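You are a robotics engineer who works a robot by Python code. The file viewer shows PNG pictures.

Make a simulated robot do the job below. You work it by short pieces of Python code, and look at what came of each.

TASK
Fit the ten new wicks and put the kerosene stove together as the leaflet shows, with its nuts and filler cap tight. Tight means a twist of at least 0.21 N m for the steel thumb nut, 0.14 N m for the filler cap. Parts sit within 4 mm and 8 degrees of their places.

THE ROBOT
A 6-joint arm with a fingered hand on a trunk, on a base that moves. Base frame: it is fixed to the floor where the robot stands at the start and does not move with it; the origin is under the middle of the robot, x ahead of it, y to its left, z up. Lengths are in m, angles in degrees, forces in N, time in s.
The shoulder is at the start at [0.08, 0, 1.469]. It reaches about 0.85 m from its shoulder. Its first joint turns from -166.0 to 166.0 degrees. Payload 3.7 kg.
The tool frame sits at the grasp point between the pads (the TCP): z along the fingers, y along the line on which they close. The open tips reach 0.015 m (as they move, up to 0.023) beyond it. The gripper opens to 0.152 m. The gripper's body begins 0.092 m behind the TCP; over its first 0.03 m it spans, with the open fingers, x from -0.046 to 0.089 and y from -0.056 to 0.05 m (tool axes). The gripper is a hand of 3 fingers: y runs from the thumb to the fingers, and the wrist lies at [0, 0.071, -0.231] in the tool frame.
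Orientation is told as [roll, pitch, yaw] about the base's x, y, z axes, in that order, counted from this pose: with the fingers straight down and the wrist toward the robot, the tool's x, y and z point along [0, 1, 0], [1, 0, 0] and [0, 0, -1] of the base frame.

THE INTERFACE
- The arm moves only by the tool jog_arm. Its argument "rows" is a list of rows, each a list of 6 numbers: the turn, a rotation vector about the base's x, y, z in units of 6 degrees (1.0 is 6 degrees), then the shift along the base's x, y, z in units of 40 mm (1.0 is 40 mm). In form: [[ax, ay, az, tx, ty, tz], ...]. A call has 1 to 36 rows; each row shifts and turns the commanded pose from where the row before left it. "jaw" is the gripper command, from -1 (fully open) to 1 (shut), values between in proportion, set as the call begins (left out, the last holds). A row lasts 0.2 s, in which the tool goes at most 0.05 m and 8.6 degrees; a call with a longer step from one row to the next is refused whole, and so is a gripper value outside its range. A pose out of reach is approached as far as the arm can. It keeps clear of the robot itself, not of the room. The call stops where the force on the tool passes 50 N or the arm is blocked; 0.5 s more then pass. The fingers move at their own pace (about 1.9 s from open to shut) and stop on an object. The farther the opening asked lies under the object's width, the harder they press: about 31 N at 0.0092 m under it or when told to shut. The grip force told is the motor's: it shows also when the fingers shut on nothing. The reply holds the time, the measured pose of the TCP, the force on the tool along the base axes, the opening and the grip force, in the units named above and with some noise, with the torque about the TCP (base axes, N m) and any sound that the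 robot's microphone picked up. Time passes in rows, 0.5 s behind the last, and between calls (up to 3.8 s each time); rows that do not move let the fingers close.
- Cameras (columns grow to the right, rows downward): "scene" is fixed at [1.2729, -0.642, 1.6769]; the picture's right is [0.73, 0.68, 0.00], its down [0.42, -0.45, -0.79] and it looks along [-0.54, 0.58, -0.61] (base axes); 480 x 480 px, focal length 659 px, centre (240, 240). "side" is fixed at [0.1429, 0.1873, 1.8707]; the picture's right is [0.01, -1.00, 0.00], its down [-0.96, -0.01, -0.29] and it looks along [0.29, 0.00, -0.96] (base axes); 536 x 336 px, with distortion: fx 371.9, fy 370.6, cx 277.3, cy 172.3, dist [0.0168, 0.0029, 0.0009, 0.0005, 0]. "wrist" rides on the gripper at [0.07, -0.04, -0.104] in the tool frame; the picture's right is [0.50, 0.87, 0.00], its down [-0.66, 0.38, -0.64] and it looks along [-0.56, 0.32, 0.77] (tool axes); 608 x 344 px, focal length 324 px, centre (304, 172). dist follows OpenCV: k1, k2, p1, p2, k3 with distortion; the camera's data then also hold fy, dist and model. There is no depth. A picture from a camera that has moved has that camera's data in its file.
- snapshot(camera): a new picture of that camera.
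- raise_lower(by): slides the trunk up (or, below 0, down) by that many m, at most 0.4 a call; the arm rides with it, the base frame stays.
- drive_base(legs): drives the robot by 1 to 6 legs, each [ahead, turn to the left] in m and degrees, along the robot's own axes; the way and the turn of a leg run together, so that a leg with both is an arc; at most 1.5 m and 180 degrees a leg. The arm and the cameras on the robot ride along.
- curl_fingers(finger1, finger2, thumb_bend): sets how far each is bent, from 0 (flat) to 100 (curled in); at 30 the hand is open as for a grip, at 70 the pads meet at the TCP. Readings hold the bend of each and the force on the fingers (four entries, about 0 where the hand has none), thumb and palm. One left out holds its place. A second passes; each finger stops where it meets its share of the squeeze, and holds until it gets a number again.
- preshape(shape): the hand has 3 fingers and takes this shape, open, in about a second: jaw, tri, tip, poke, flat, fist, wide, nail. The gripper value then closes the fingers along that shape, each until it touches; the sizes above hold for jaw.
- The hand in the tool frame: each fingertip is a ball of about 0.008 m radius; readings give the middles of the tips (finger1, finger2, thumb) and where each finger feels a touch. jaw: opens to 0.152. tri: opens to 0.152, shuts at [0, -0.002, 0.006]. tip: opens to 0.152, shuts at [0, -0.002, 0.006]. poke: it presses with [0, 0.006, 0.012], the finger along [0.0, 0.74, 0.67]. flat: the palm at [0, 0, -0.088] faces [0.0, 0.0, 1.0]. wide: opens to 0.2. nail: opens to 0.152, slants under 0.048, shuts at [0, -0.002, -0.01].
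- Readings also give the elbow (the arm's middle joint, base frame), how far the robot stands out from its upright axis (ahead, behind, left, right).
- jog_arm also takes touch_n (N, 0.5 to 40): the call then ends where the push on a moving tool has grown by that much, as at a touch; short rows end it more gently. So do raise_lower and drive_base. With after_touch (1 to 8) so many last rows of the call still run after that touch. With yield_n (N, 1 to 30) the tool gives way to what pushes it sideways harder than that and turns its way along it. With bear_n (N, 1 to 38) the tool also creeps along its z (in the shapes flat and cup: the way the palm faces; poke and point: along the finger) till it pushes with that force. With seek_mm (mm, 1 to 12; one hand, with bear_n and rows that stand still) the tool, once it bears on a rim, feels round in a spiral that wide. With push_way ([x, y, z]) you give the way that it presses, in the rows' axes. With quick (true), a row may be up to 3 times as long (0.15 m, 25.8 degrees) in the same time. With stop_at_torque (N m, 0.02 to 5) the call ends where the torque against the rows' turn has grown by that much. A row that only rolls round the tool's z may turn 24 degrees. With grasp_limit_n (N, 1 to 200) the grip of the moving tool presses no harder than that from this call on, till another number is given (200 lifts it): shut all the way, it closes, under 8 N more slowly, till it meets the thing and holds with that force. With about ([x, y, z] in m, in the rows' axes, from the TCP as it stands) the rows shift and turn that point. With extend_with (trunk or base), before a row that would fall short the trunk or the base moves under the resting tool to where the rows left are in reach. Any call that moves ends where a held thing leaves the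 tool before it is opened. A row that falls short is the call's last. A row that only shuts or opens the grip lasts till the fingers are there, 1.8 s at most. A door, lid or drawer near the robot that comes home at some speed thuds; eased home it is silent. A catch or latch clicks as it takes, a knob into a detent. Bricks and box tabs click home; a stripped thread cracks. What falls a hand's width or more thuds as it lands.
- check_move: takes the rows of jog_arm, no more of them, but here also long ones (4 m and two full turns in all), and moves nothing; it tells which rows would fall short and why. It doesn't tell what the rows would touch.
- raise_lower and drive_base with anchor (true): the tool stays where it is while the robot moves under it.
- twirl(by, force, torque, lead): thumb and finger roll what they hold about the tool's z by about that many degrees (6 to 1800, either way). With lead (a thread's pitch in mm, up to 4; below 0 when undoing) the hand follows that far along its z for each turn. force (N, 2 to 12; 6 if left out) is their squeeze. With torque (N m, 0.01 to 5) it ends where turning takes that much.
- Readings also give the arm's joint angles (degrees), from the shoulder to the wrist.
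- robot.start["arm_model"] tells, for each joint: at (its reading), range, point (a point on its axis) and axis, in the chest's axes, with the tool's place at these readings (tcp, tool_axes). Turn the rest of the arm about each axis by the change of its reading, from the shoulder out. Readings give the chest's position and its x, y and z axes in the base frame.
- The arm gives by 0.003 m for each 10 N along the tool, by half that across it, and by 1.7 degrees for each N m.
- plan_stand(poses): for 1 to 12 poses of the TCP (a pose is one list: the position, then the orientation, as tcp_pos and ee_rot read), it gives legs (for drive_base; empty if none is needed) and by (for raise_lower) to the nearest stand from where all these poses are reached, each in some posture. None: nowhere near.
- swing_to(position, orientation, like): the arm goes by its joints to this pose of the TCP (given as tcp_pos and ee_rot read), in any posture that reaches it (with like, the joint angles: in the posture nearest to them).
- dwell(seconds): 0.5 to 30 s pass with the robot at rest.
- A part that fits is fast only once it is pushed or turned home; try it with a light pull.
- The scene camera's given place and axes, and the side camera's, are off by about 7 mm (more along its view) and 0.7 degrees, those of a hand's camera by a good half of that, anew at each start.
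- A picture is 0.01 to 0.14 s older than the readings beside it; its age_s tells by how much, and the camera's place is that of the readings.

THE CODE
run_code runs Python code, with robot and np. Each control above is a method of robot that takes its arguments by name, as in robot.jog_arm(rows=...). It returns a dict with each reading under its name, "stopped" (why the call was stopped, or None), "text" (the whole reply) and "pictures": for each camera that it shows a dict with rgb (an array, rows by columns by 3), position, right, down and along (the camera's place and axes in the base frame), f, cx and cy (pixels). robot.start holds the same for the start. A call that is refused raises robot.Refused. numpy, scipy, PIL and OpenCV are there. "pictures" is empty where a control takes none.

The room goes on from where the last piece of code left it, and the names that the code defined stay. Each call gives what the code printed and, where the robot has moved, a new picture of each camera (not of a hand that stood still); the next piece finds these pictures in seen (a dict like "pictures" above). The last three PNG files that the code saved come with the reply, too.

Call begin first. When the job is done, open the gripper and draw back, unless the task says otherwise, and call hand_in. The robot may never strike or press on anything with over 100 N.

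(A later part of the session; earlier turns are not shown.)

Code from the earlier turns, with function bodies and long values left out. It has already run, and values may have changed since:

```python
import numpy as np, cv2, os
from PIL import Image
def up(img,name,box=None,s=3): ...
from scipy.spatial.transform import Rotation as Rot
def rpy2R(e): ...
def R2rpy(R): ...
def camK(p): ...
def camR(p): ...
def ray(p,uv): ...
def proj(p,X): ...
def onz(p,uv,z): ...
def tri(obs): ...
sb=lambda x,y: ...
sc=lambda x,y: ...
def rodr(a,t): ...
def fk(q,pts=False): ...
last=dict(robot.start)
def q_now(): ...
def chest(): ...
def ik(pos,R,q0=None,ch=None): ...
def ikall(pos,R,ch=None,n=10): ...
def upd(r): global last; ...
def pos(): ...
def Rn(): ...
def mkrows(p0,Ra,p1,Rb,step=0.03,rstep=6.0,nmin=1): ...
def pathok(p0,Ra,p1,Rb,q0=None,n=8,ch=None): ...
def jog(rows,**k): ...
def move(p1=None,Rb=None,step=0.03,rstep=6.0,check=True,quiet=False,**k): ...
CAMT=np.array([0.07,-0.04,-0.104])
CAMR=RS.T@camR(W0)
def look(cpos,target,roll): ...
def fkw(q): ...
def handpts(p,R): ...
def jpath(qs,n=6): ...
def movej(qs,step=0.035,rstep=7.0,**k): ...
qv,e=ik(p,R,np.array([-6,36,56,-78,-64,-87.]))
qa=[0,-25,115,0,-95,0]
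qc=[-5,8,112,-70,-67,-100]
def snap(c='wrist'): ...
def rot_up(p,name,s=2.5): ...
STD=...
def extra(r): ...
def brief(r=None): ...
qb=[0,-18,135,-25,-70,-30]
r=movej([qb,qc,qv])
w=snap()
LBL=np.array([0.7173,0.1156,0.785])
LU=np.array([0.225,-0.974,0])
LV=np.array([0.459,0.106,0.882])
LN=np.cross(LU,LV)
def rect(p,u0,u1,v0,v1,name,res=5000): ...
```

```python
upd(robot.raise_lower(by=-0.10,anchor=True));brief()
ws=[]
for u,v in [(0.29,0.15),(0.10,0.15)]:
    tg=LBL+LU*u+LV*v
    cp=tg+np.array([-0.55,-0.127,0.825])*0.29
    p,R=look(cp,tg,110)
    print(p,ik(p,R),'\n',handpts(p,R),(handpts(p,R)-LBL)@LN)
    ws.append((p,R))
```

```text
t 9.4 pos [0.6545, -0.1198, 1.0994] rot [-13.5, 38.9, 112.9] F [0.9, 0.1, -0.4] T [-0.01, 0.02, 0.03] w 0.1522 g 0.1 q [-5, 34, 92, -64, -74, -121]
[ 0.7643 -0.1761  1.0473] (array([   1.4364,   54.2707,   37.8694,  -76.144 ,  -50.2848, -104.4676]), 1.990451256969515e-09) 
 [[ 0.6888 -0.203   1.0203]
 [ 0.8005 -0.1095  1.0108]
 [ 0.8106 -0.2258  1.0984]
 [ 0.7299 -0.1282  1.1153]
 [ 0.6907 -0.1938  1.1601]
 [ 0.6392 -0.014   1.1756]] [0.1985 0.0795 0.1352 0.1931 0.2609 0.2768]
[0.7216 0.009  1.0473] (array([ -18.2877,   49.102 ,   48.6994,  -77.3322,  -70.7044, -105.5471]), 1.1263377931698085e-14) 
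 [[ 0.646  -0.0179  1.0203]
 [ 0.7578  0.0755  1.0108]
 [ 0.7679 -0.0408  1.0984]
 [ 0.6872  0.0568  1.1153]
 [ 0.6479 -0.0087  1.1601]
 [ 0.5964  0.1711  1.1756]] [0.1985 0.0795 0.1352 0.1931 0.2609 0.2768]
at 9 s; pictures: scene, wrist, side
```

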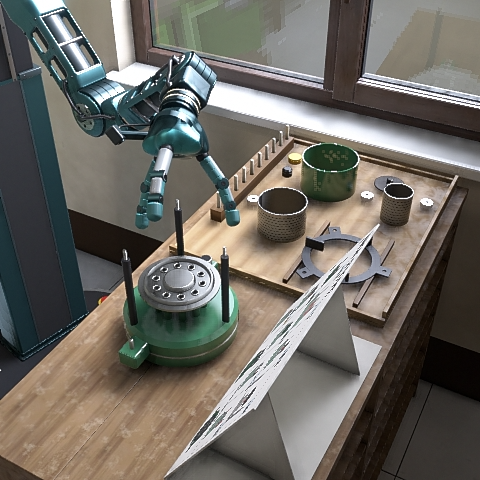

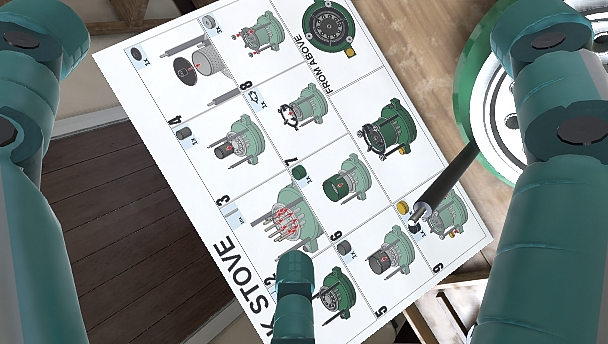

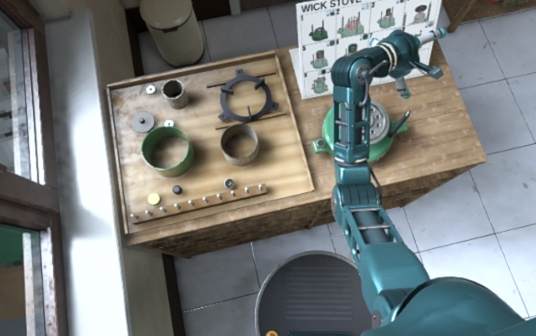

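```python
move(ws[0][0]+[0,0,0.015],ws[0][1]); w1=snap()
move(ws[1][0]+[0.005,0.01,0.025],ws[1][1]); w2=snap()
rect(w1,0.17,0.43,-0.01,0.28,'a.png',4500); rect(w2,-0.01,0.25,-0.01,0.28,'b.png',4500)
```

```text
t 10.9 pos [0.7633, -0.1763, 1.0637] rot [4.9, 40.6, 133.3] F [0.5, -0.7, 0.3] T [0.01, 0.04, 0.03] w 0.1522 g 0.1 q [2, 54, 43, -73, -51, -110]
t 12.9 pos [0.7284, 0.0186, 1.07] rot [4.9, 40.6, 133.3] F [-0.7, -0.4, 0.0] T [0.0, 0.02, -0.01] w 0.1522 g 0.1 q [-19, 52, 49, -77, -72, -108]
at 13 s; pictures: scene, wrist, side, a.png, b.png
```

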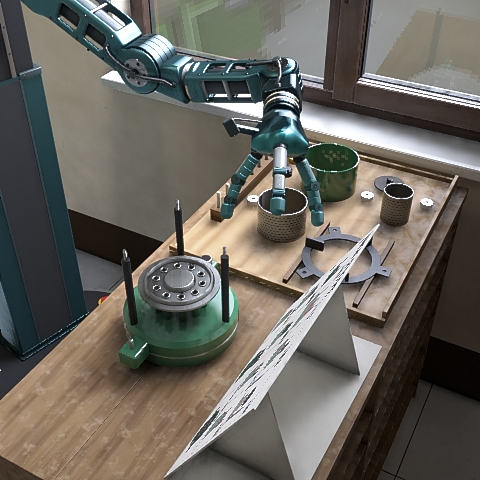

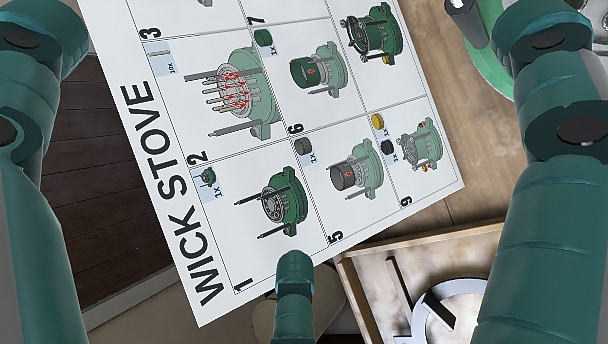

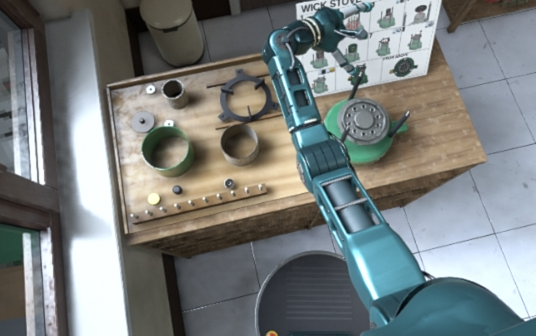

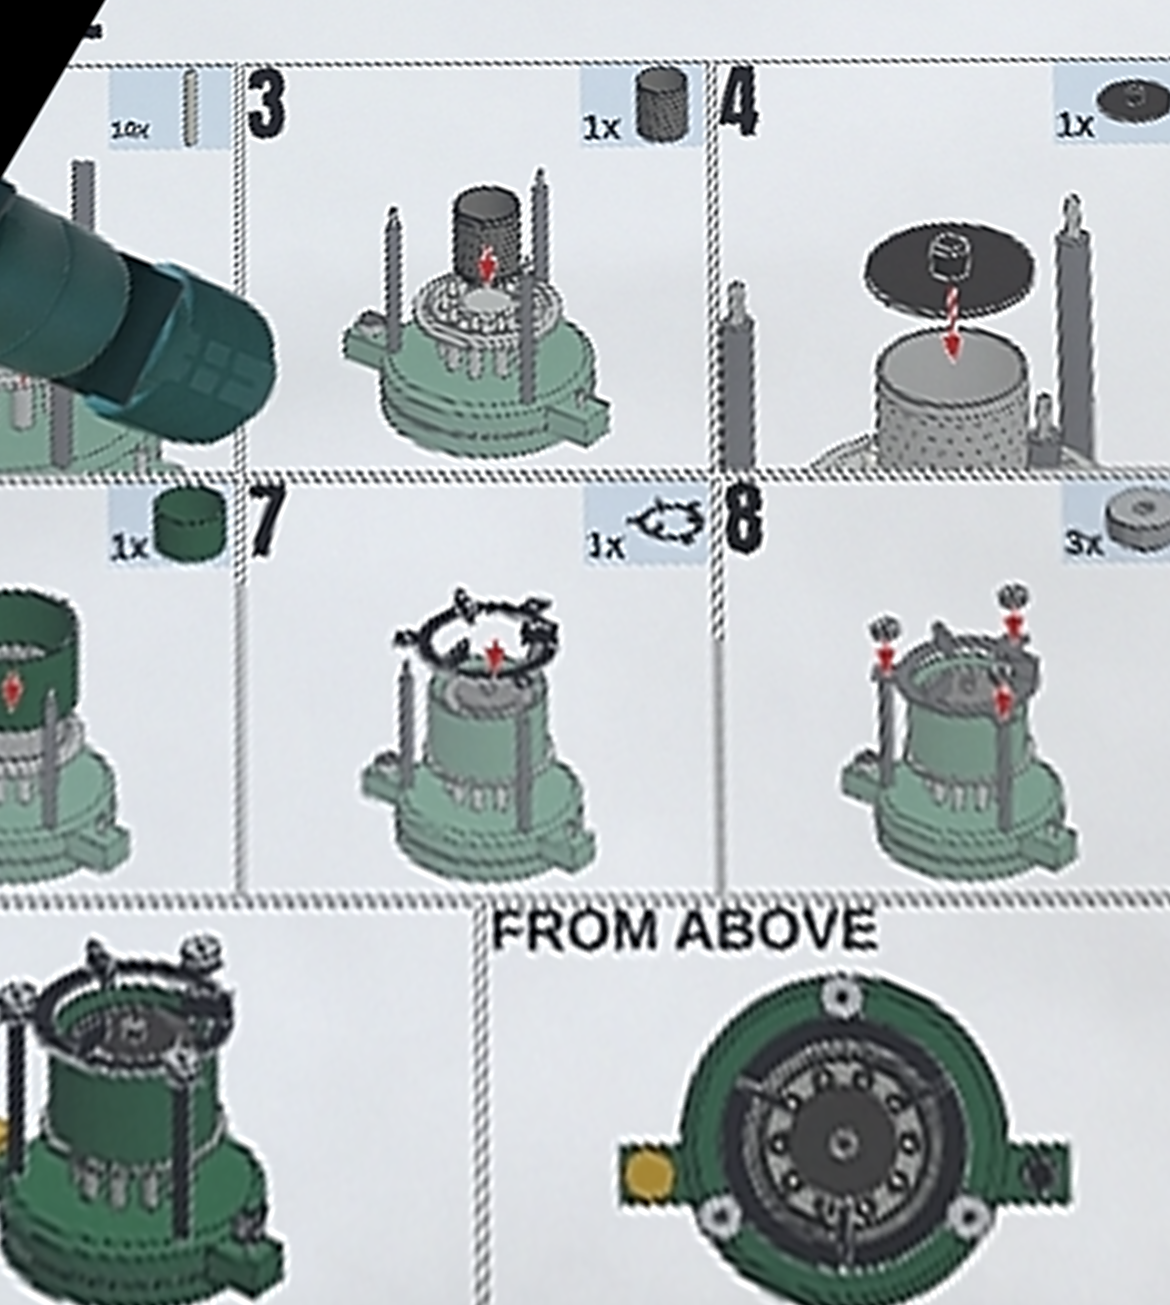

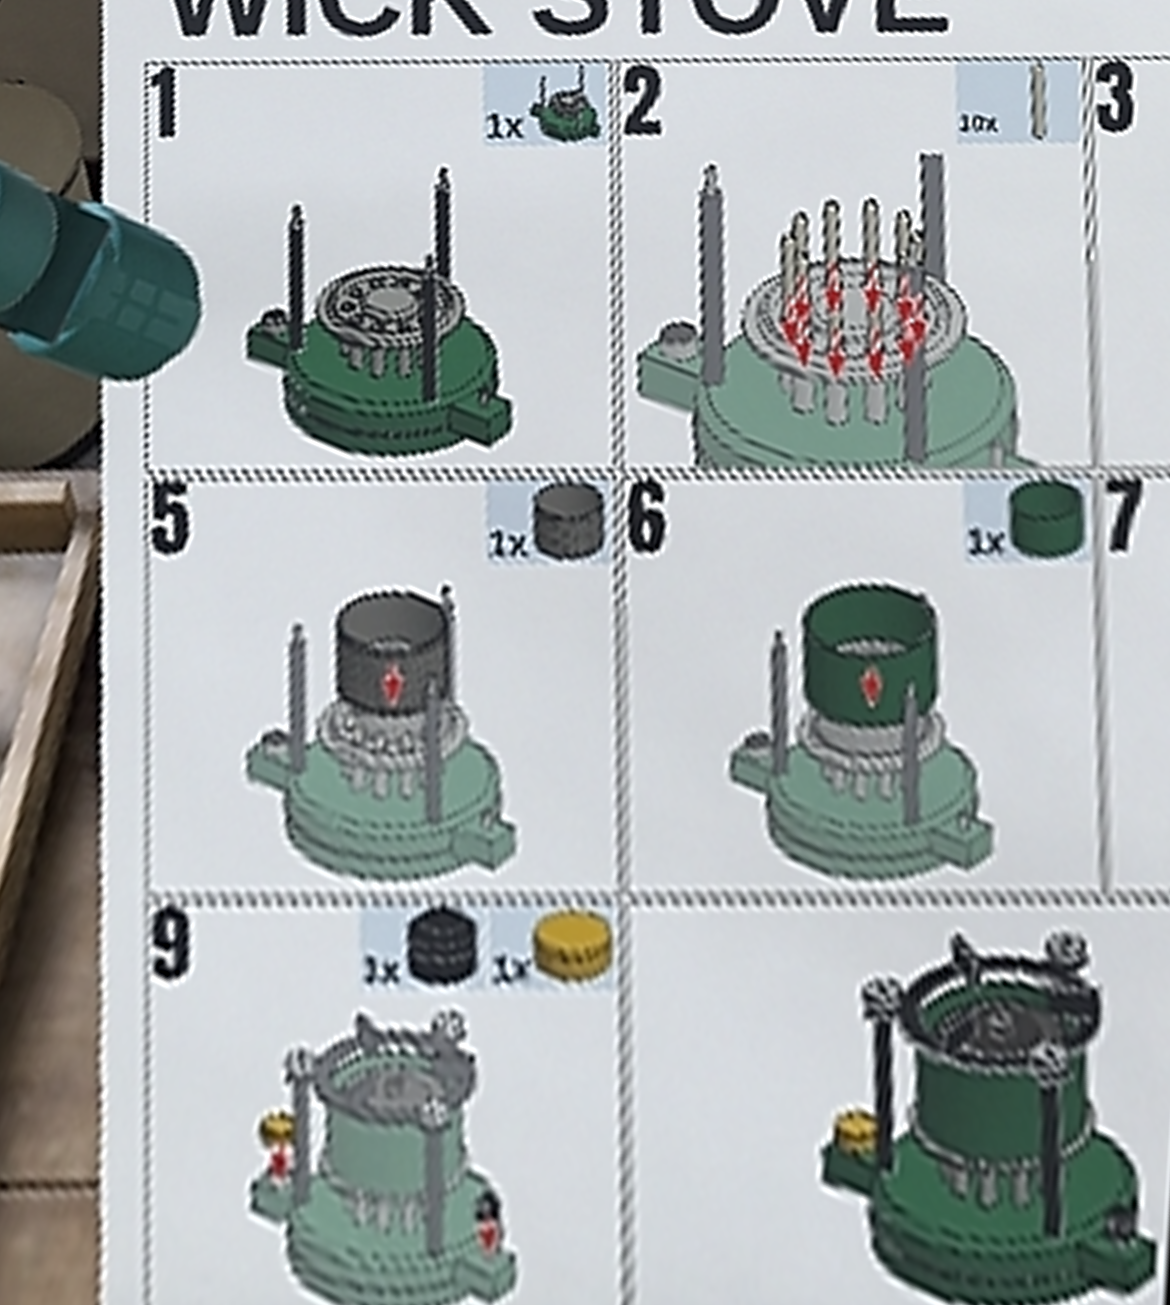

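```python
move([0.62,-0.0,1.09],rpy2R([0,0,150]))
A=[];C=[]
for i in range(8):
    upd(robot.dwell(seconds=0.5));A.append(np.r_[pos(),last['ee_rot'],last['contact_force'],last['chest position']]); p=snap(); C.append(np.r_[p['position'],p['along']])
A=np.array(A);C=np.array(C);print(A,A.std(0));print(C,C.std(0))
print(last['text'])
```

```text
t 14.9 pos [0.6187, -0.0009, 1.0907] rot [0.1, 0.1, 150.1] F [-0.1, -0.7, 0.3] T [0.0, -0.02, -0.01] w 0.1522 g 0.0 q [-4, 46, 89, -22, -100, -157]
[[  0.6189  -0.0005   1.0907   0.2      0.1    150.       0.       0.1      0.7      0.0004  -0.0004   1.3715]
 [  0.6195  -0.0016   1.0913   0.2      0.1    150.       0.9      0.6      0.4      0.0004  -0.0001   1.3715]
 [  0.6195  -0.0016   1.0913   0.2      0.1    150.      -0.8      0.9      0.       0.0004  -0.0001   1.3715]
 [  0.6194  -0.0016   1.0912   0.2      0.1    150.       0.2      0.7      0.2      0.0004  -0.0001   1.3715]
 [  0.6194  -0.0016   1.0912   0.2      0.1    150.      -0.9     -0.6      0.       0.0004  -0.0001   1.3715]
 [  0.6195  -0.0016   1.0913   0.2      0.1    150.      -0.5     -0.2      0.4      0.0004  -0.0001   1.3715]
 [  0.6195  -0.0016   1.0913   0.2      0.1    150.      -0.2     -0.4      0.       0.0004  -0.0001   1.3715]
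 [  0.6195  -0.0016   1.0913   0.2      0.1    150.      -0.1     -0.3      0.1      0.0004  -0.0001   1.3715]] [0.0002 0.0004 0.0002 0.     0.     0.     0.5426 0.5292 0.2385 0.     0.0001 0.    ]
[[ 0.6184 -0.0813  1.1948 -0.0013  0.6426 -0.7662]
 [ 0.6184 -0.0811  1.1948 -0.0011  0.6424 -0.7664]
 [ 0.6184 -0.081   1.1947 -0.0012  0.6423 -0.7664]
 [ 0.6184 -0.081   1.1947 -0.0012  0.6423 -0.7664]
 [ 0.6184 -0.081   1.1947 -0.0011  0.6423 -0.7664]
 [ 0.6184 -0.081   1.1947 -0.0011  0.6424 -0.7664]
 [ 0.6184 -0.081   1.1947 -0.0011  0.6423 -0.7664]
 [ 0.6184 -0.081   1.1947 -0.0011  0.6424 -0.7664]] [0.     0.0001 0.     0.0001 0.0001 0.0001]
time: 18.9
tcp_pos: [0.6195, -0.0016, 1.0913]
ee_rot: [0.2, 0.1, 150.0]
contact_force: [-0.1, -0.3, 0.1]
mean force: [0.41, -0.11, 0.33]
torque: [0.0, 0.0, 0.01]
gripper_width: 0.1522
grasp_force: 0.0
shape: jaw
bend: [30.0, 30.0, 30.0]
finger forces: [0.0, 0.0, 0.0, 0.0, 0.1, 0.0]
fingertips: [[0.0732, 0.042, 0.0059], [-0.0728, 0.0417, 0.006], [-0.0001, -0.0849, 0.0055]]
joint angles: [-4.2, 46.2, 0.0, 89.3, -21.7, -100.0, -156.5]
elbow: [0.3483, 0.0189, 1.1609]
trunk travel left (down, up): [-0.73, 0.11]
robot x, y, heading: [-0.0017, -0.0039, 0.0]
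stands out: [0.705, 0.268, 0.304, 0.304]
chest position: [0.0004, -0.0001, 1.3715]
chest axes: [[1.0, 0.0, -0.0001], [0.0, 1.0, 0.0], [0.0001, 0.0, 1.0]]
at 19 s; pictures: scene, wrist, side
```

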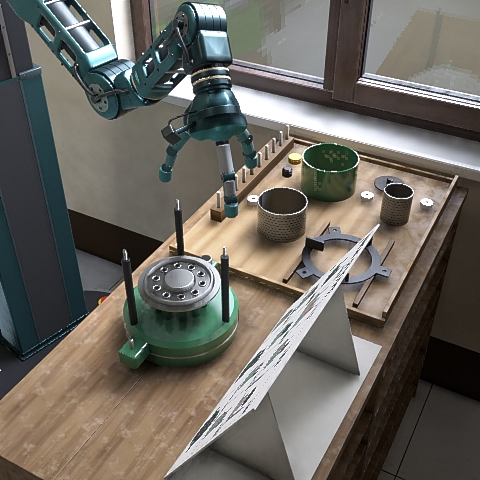

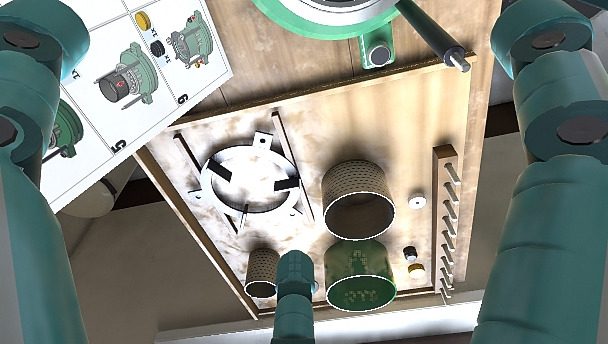

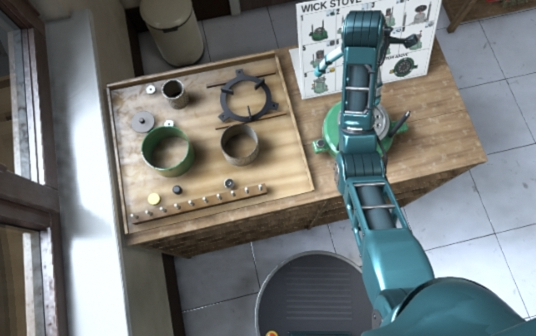

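```python
Z=[[0]*6]
def jaw(v,n=1,**k): return jog(Z*n,jaw=float(v),**k)
TIPS={}
ims=[]
for sh in ['tip','nail','tri']:
    upd(robot.preshape(shape=sh)); TIPS[sh]=[]
    for v in [0,0.4,0.6,0.7,0.8,0.9,1.0]:
        jaw(v); print(sh,v,last['gripper_width'],last['fingertips'],last['bend'],last['grasp_force']); TIPS[sh].append((v,last['gripper_width'],last['fingertips']))
        if v in(0.8,) : ims.append(np.hstack([snap()['rgb'],cv2.resize(snap('scene')['rgb'][60:232,130:302],None,fx=2,fy=2,interpolation=cv2.INTER_CUBIC)]))
up(np.vstack(ims),'a.png',None,1.3)
```

```text
tip 0 0.0751 [[0.0391, 0.023, 0.0051], [-0.0379, 0.0233, 0.0062], [0.0006, -0.0476, 0.0064]] [50.0, 50.0, 50.0] 0.1
tip 0.4 0.0463 [[0.026, 0.0149, 0.0063], [-0.0274, 0.0156, 0.0058], [0.0001, -0.032, 0.0053]] [59.0, 58.0, 58.0] 0.1
tip 0.6 0.0302 [[0.017, 0.0108, 0.0047], [-0.017, 0.0095, 0.0049], [0.0004, -0.0206, 0.0051]] [64.0, 64.0, 62.0] 0.0
tip 0.7 0.0231 [[0.0144, 0.0085, 0.0042], [-0.0139, 0.0081, 0.0049], [-0.0001, -0.0182, 0.0051]] [66.0, 66.0, 64.0] 0.1
tip 0.8 0.015 [[0.0115, 0.0064, 0.005], [-0.011, 0.007, 0.005], [0.0004, -0.0152, 0.0061]] [68.0, 68.0, 66.0] 0.0
tip 0.9 0.0097 [[0.0072, 0.0047, 0.0045], [-0.0067, 0.0042, 0.0039], [0.0008, -0.0099, 0.0042]] [71.0, 71.0, 68.0] 0.1
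tip 1.0 0.0 [[0.0052, 0.0033, 0.0057], [-0.0042, 0.0039, 0.006], [-0.0004, -0.0058, 0.0062]] [71.0, 71.0, 70.0] 30.9
nail 0 0.0747 [[0.0398, 0.0227, 0.0059], [-0.0392, 0.0237, 0.0058], [0.0003, -0.0467, 0.0057]] [50.0, 50.0, 50.0] 0.0
nail 0.4 0.047 [[0.0258, 0.0152, -0.0101], [-0.026, 0.015, -0.0098], [-0.0001, -0.0322, -0.0106]] [63.0, 63.0, 49.0] 0.0
nail 0.6 0.0303 [[0.0193, 0.0108, -0.0115], [-0.019, 0.0106, -0.0095], [0.0007, -0.0241, -0.0102]] [68.0, 69.0, 53.0] 0.0
nail 0.7 0.0218 [[0.0137, 0.0079, -0.0124], [-0.0137, 0.0087, -0.0121], [0.0001, -0.0187, -0.0108]] [72.0, 72.0, 56.0] 0.1
nail 0.8 0.0154 [[0.0132, 0.0088, -0.0107], [-0.0126, 0.0084, -0.0096], [0.0, -0.0159, -0.0101]] [72.0, 72.0, 58.0] 0.0
nail 0.9 0.0083 [[0.0093, 0.0051, -0.0104], [-0.0091, 0.005, -0.0106], [-0.0002, -0.012, -0.0103]] [74.0, 74.0, 60.0] 0.1
nail 1.0 0.0 [[0.0059, 0.0032, -0.0095], [-0.006, 0.0034, -0.01], [-0.001, -0.0061, -0.0094]] [76.0, 76.0, 89.0] 31.2
tri 0 0.0753 [[0.0389, 0.0232, 0.0062], [-0.0394, 0.0224, 0.0065], [0.0003, -0.0469, 0.006]] [51.0, 50.0, 50.0] 0.1
tri 0.4 0.0433 [[0.0219, 0.0122, 0.0041], [-0.0206, 0.0115, 0.0047], [0.0, -0.0272, 0.0051]] [62.0, 62.0, 59.0] 0.1
tri 0.6 0.0302 [[0.0176, 0.0095, 0.0036], [-0.0156, 0.0094, 0.0045], [-0.0003, -0.0201, 0.0052]] [65.0, 65.0, 62.0] 0.1
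tri 0.7 0.0206 [[0.0145, 0.0083, 0.0055], [-0.0143, 0.0091, 0.0057], [-0.0004, -0.0187, 0.006]] [65.0, 66.0, 64.0] 0.2
tri 0.8 0.0143 [[0.0104, 0.0062, 0.0052], [-0.011, 0.0066, 0.0052], [-0.0003, -0.0138, 0.0059]] [68.0, 69.0, 66.0] 0.0
tri 0.9 0.0085 [[0.0081, 0.0044, 0.0041], [-0.0068, 0.0043, 0.0046], [-0.0007, -0.0093, 0.0041]] [71.0, 71.0, 68.0] 0.1
tri 1.0 0.0 [[0.006, 0.0036, 0.0069], [-0.0061, 0.0031, 0.0061], [-0.0006, -0.0069, 0.0062]] [71.0, 70.0, 70.0] 30.5
at 47 s; pictures: scene, wrist, side, a.png
```

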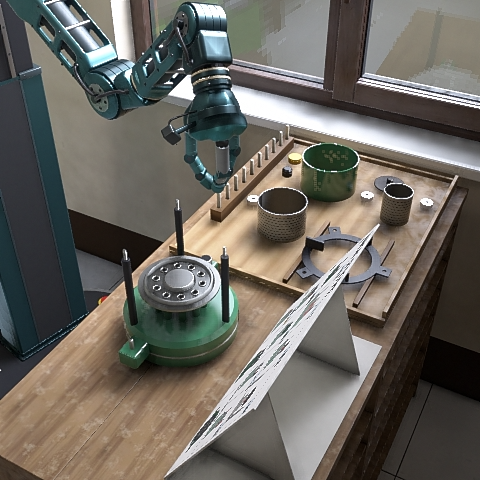

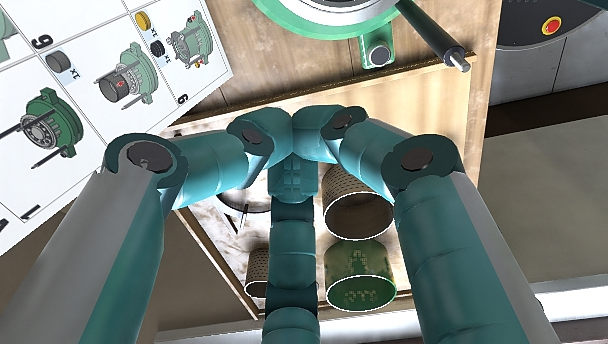

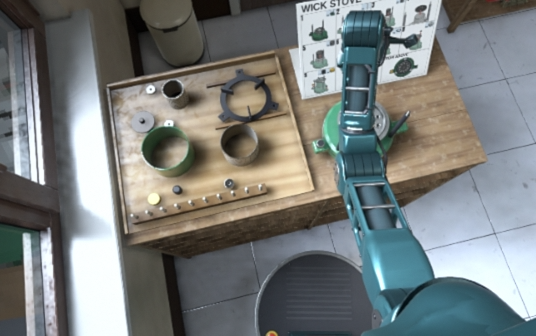

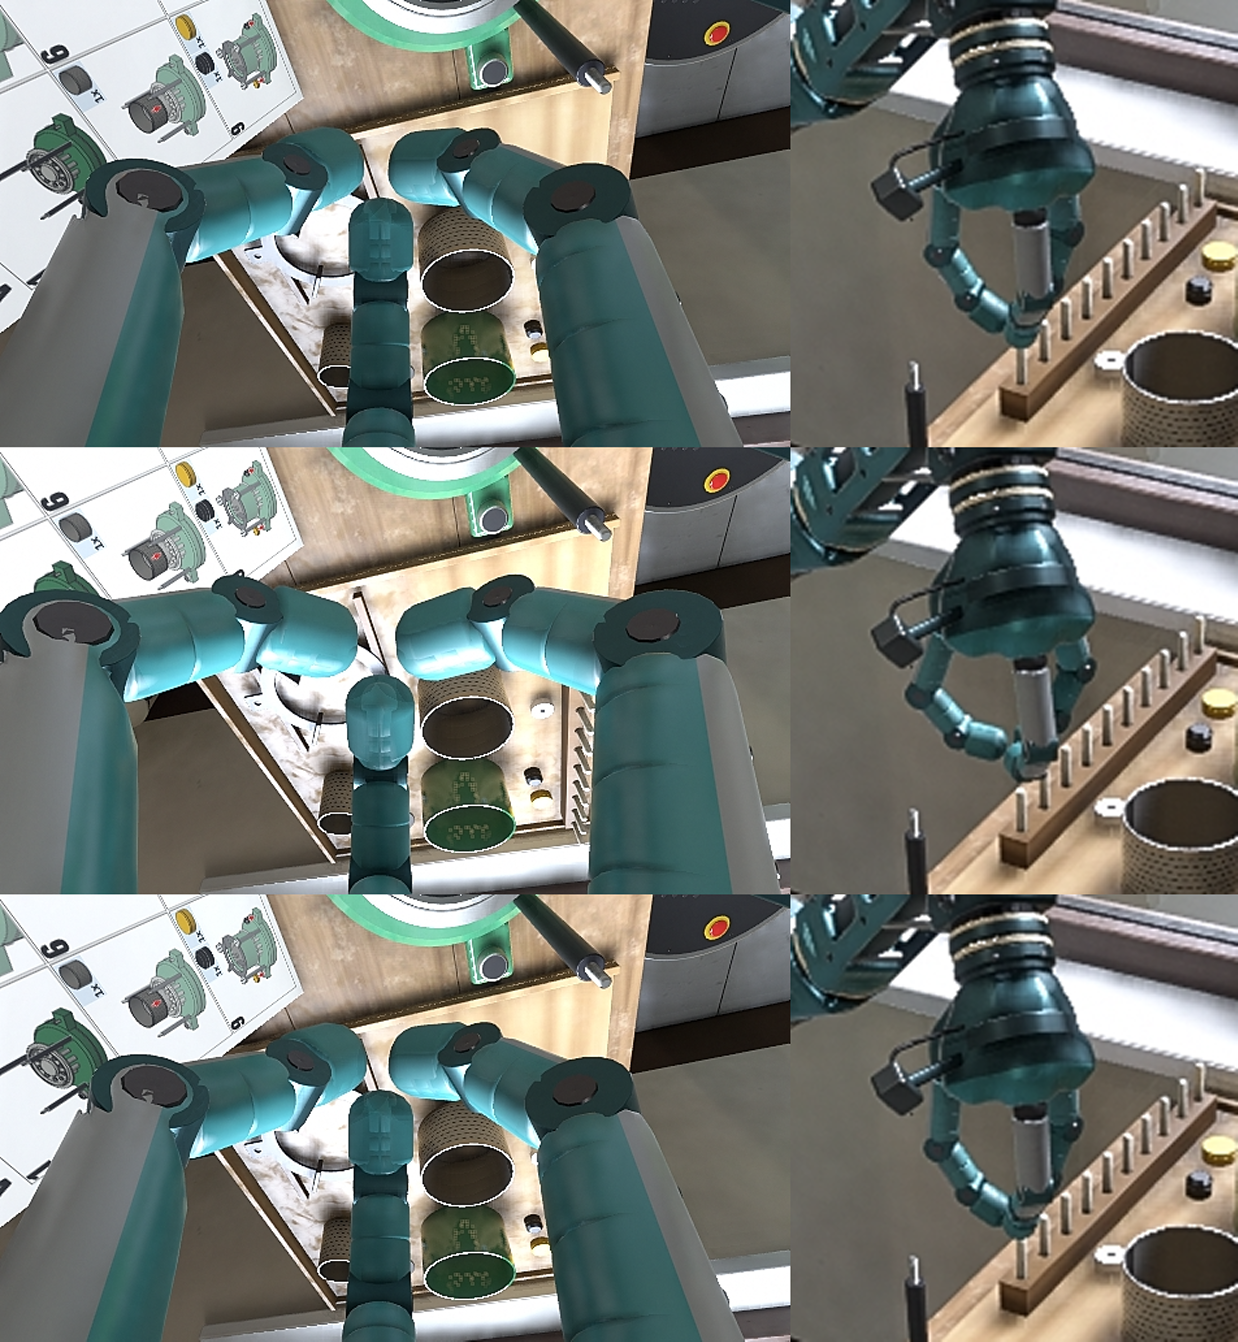

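```python
upd(robot.preshape(shape='jaw'))
upd(robot.raise_lower(by=0.07,anchor=True));brief()
HUB=np.array([0.59,-0.057,0.898])
def viewpose(target,rpy,dist,off=(0,-0.12)):
    R=rpy2R(rpy); a=R@CAMR@np.array([off[0],off[1],1.]); a/=np.linalg.norm(a)
    return np.array(target)-a*dist-R@CAMT,R
def tilted(yaw,tx,ty): # yaw, then tilt about the camera's horizontal axes
    R=rpy2R([0,0,yaw]); r=R@CAMR[:,0]; h=np.cross([0,0,1.],r)
    return R2rpy(Rot.from_rotvec(r*np.radians(tx)).as_matrix()@Rot.from_rotvec(h*np.radians(ty)).as_matrix()@R)
plan=[]
q=q_now()
for yaw,tx,ty,d in [(160,0,0,0.29),(160,20,0,0.28),(160,25,20,0.28),(135,30,0,0.28),(130,10,-20,0.29),(110,20,0,0.28),(100,0,0,0.29),(90,20,20,0.28),(70,25,20,0.28),(125,0,20,0.29)]:
    p,R=viewpose(HUB,tilted(yaw,tx,ty),d); q,e=ik(p,R,q); h=handpts(p,R)
    print(yaw,tx,ty,np.round(p,3),np.round(q),round(e,3),'minz',h[:,2].min().round(3),'leaf',((h-LBL)@LN).min().round(3),'along',np.round(R@CAMR[:,2],2)); plan.append((p,R,e))
```

```text
t 49.7 pos [0.619, -0.0003, 1.09] rot [0.2, 0.1, 150.0] F [0.0, 0.2, 0.1] T [0.0, 0.0, 0.01] w 0.1513 g 0.0 q [-4, 40, 85, -21, -90, -153]
160 0 0 [ 0.604 -0.134  1.037] [  13.   34.   83.   -6.  -78. -172.] 0.032 minz 1.03 leaf 0.201 along [-0.11  0.63 -0.77]
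160 20 0 [ 0.595 -0.08   1.045] [  -3.   28.   91.  -30.  -76. -168.] 0.0 minz 1.011 leaf 0.209 along [-0.06  0.34 -0.94]
160 25 20 [ 0.549 -0.078  1.04 ] [  -2.    6.  114.  -29.  -56. -166.] 0.0 minz 1.0 leaf 0.259 along [ 0.21  0.32 -0.92]
135 30 0 [ 0.591 -0.055  1.047] [ -12.   38.   67.  -57.  -87. -140.] 0.0 minz 1.0 leaf 0.215 along [ 0.04  0.17 -0.98]
130 10 -20 [ 0.617 -0.124  1.04 ] [   6.   68.   13.  -33.  -74. -134.] 0.01 minz 1.017 leaf 0.207 along [-0.07  0.57 -0.82]
110 20 0 [ 0.575 -0.075  1.045] [ -6.  69.   2. -53. -86. -99.] 0.154 minz 1.011 leaf 0.212 along [ 0.22  0.26 -0.94]
100 0 0 [ 0.531 -0.108  1.037] [  4.  70.   2. -41. -85. -96.] 0.43 minz 1.03 leaf 0.255 along [ 0.49  0.41 -0.77]
90 20 20 [ 0.545 -0.032  1.038] [ -16.   65.    2.  -63. -102.  -73.] 0.165 minz 1.004 leaf 0.215 along [ 0.44 -0.05 -0.9 ]
70 25 20 [ 0.569 -0.016  1.04 ] [ -14.   63.   13.  -57. -114.  -72.] 0.106 minz 1.0 leaf 0.19 along [ 0.32 -0.21 -0.92]
125 0 20 [ 0.515 -0.108  1.029] [   3.    9.  115.  -37.  -78. -132.] 0.0 minz 0.998 leaf 0.284 along [ 0.51  0.47 -0.72]
at 50 s; pictures: scene, wrist, side
```

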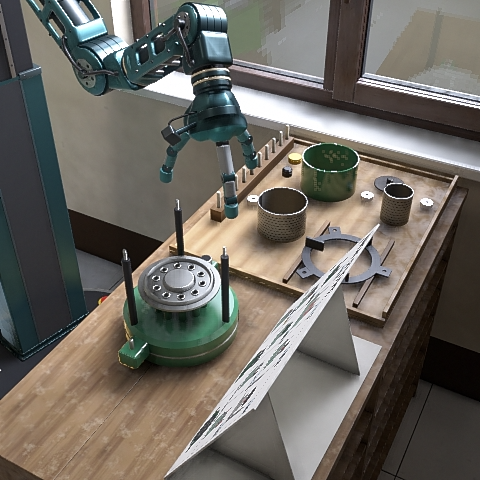

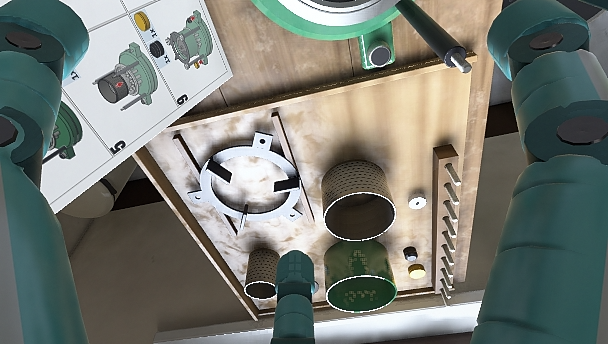

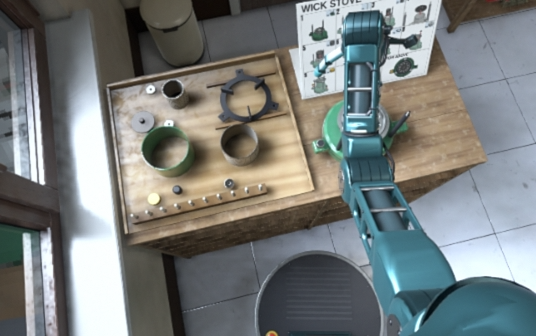

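```python
def ikb(p,R,q0=None,ch=None):
    q0=q_now() if q0 is None else q0
    q,e=ik(p,R,q0,ch)
    if e>1e-3:
        g=np.array(q0,float);g[1]=25;g[2]=80
        q2,e2=ik(p,R,g,ch)
        if e2<e:q,e=q2,e2
    return q,e
def pathok(p0,Ra,p1,Rb,q0=None,n=8,ch=None):
    q=q_now() if q0 is None else q0; rv=Rot.from_matrix(Rb@Ra.T).as_rotvec(); worst=0;qs=[]
    for s in np.linspace(0,1,n+1)[1:]:
        q,e=ikb(p0+(np.array(p1)-p0)*s,Rot.from_rotvec(rv*s).as_matrix()@Ra,q,ch); worst=max(worst,e);qs.append(q)
    return worst,np.array(qs)
def settle(t=1.0): upd(robot.dwell(seconds=t))
def vsnap(t=1.0):
    settle(t); p=snap(); p['q']=q_now(); p['tips']=np.array(last['fingertips']); return p
plan=[];q=q_now()
for yaw,tx,ty in [(152,0,0),(158,20,0),(158,25,20),(138,30,0),(135,5,-12),(118,0,5),(105,0,15),(120,15,20),(125,-10,20)]:
    d=0.27
    while True:
        p,R=viewpose(HUB,tilted(yaw,tx,ty),d); h=handpts(p,R)
        if h[:,2].min()>1.032: break
        d+=0.005
    q,e=ikb(p,R,q)
    print(yaw,tx,ty,round(d,3),np.round(p,3),np.round(q),round(e,3),'leaf',((h-LBL)@LN).min().round(3),'along',np.round(R@CAMR[:,2],2))
    if e<1e-3 and q[2]>15: plan.append((p,R))
CAL=[]
for p,R in plan:
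    try: move(p,R); CAL.append(vsnap())
    except RuntimeError as ex: print(ex)
def sheet(ims,name,cols=3,s=1):
    ims=list(ims)
    while len(ims)%cols: ims.append(np.zeros_like(ims[0]))
    up(np.vstack([np.hstack(ims[i:i+cols]) for i in range(0,len(ims),cols)]),name,None,s)
sheet([c['rgb'] for c in CAL],'a.png')
```

```text
152 0 0 0.295 [ 0.593 -0.138  1.041] [  13.   33.   86.  -10.  -81. -167.] 0.0 leaf 0.219 along [-0.02  0.64 -0.77]
158 20 0 0.305 [ 0.595 -0.086  1.07 ] [  -2.   30.   93.  -31.  -80. -169.] 0.0 leaf 0.223 along [-0.05  0.34 -0.94]
158 25 20 0.315 [ 0.539 -0.084  1.073] [  -2.    7.  120.  -29.  -63. -169.] 0.0 leaf 0.285 along [ 0.22  0.31 -0.92]
138 30 0 0.315 [ 0.591 -0.057  1.082] [ -12.   38.   76.  -56.  -89. -149.] 0.0 leaf 0.235 along [ 0.03  0.17 -0.98]
135 5 -12 0.305 [ 0.602 -0.136  1.053] [   8.   47.   63.  -26.  -88. -151.] 0.0 leaf 0.231 along [-0.01  0.6  -0.8 ]
118 0 5 0.3 [ 0.535 -0.121  1.045] [   7.   25.  101.  -34.  -94. -136.] 0.0 leaf 0.27 along [ 0.4   0.51 -0.76]
105 0 15 0.32 [ 0.494 -0.094  1.057] [  -3.   17.  113.  -51. -101. -123.] 0.0 leaf 0.296 along [ 0.59  0.31 -0.74]
120 15 20 0.31 [ 0.521 -0.072  1.062] [ -11.   17.  107.  -58.  -90. -133.] 0.0 leaf 0.275 along [ 0.44  0.25 -0.86]
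125 -10 20 0.375 [ 0.459 -0.169  1.071] [  23.    6.  130.  -15.  -83. -145.] 0.0 leaf 0.371 along [ 0.56  0.58 -0.6 ]
t 51.2 pos [0.5929, -0.1365, 1.0414] rot [0.0, -0.3, 152.0] F [0.6, 0.7, -0.1] T [0.0, 0.01, -0.01] w 0.1513 g 0.1 q [13, 34, 86, -10, -81, -167]
t 53.6 pos [0.5947, -0.0869, 1.0702] rot [17.6, 10.0, 159.5] F [-0.2, 0.3, -0.1] T [0.0, 0.0, 0.0] w 0.1513 g 0.1 q [-2, 30, 93, -31, -80, -169]
t 56.0 pos [0.5398, -0.0839, 1.073] rot [14.0, 28.9, 166.0] F [0.0, -0.3, 0.4] T [0.0, -0.02, -0.01] w 0.1513 g 0.0 q [-2, 8, 120, -29, -63, -169]
t 58.6 pos [0.5917, -0.0558, 1.0808] rot [26.7, 14.3, 141.4] F [0.3, 0.1, 0.2] T [-0.01, -0.02, 0.01] w 0.1513 g 0.1 q [-12, 38, 75, -56, -89, -148]
t 61.1 pos [0.6024, -0.1349, 1.0537] rot [10.6, -8.1, 133.7] F [-0.1, -0.2, 0.3] T [-0.01, 0.02, -0.01] w 0.1513 g 0.1 q [8, 47, 63, -26, -89, -151]
t 63.6 pos [0.536, -0.123, 1.0432] rot [-2.7, 4.7, 117.7] F [0.1, -1.7, 0.2] T [0.01, 0.02, 0.01] w 0.1513 g 0.1 q [7, 25, 101, -34, -94, -136]
t 65.8 pos [0.4935, -0.0941, 1.0574] rot [-7.8, 12.9, 104.2] F [0.5, 1.1, 0.0] T [0.0, -0.01, 0.03] w 0.1513 g 0.1 q [-2, 17, 113, -51, -101, -123]
t 68.1 pos [0.5214, -0.0704, 1.0625] rot [4.1, 24.4, 123.3] F [-0.8, 1.0, -0.2] T [-0.02, 0.03, 0.01] w 0.1513 g 0.1 q [-11, 18, 106, -59, -90, -133]
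t 70.5 pos [0.4584, -0.1703, 1.0714] rot [-19.3, 12.0, 121.3] F [0.5, -0.1, -0.3] T [-0.02, -0.01, -0.01] w 0.1513 g 0.1 q [24, 6, 130, -14, -83, -145]
at 71 s; pictures: scene, wrist, side, a.png
```

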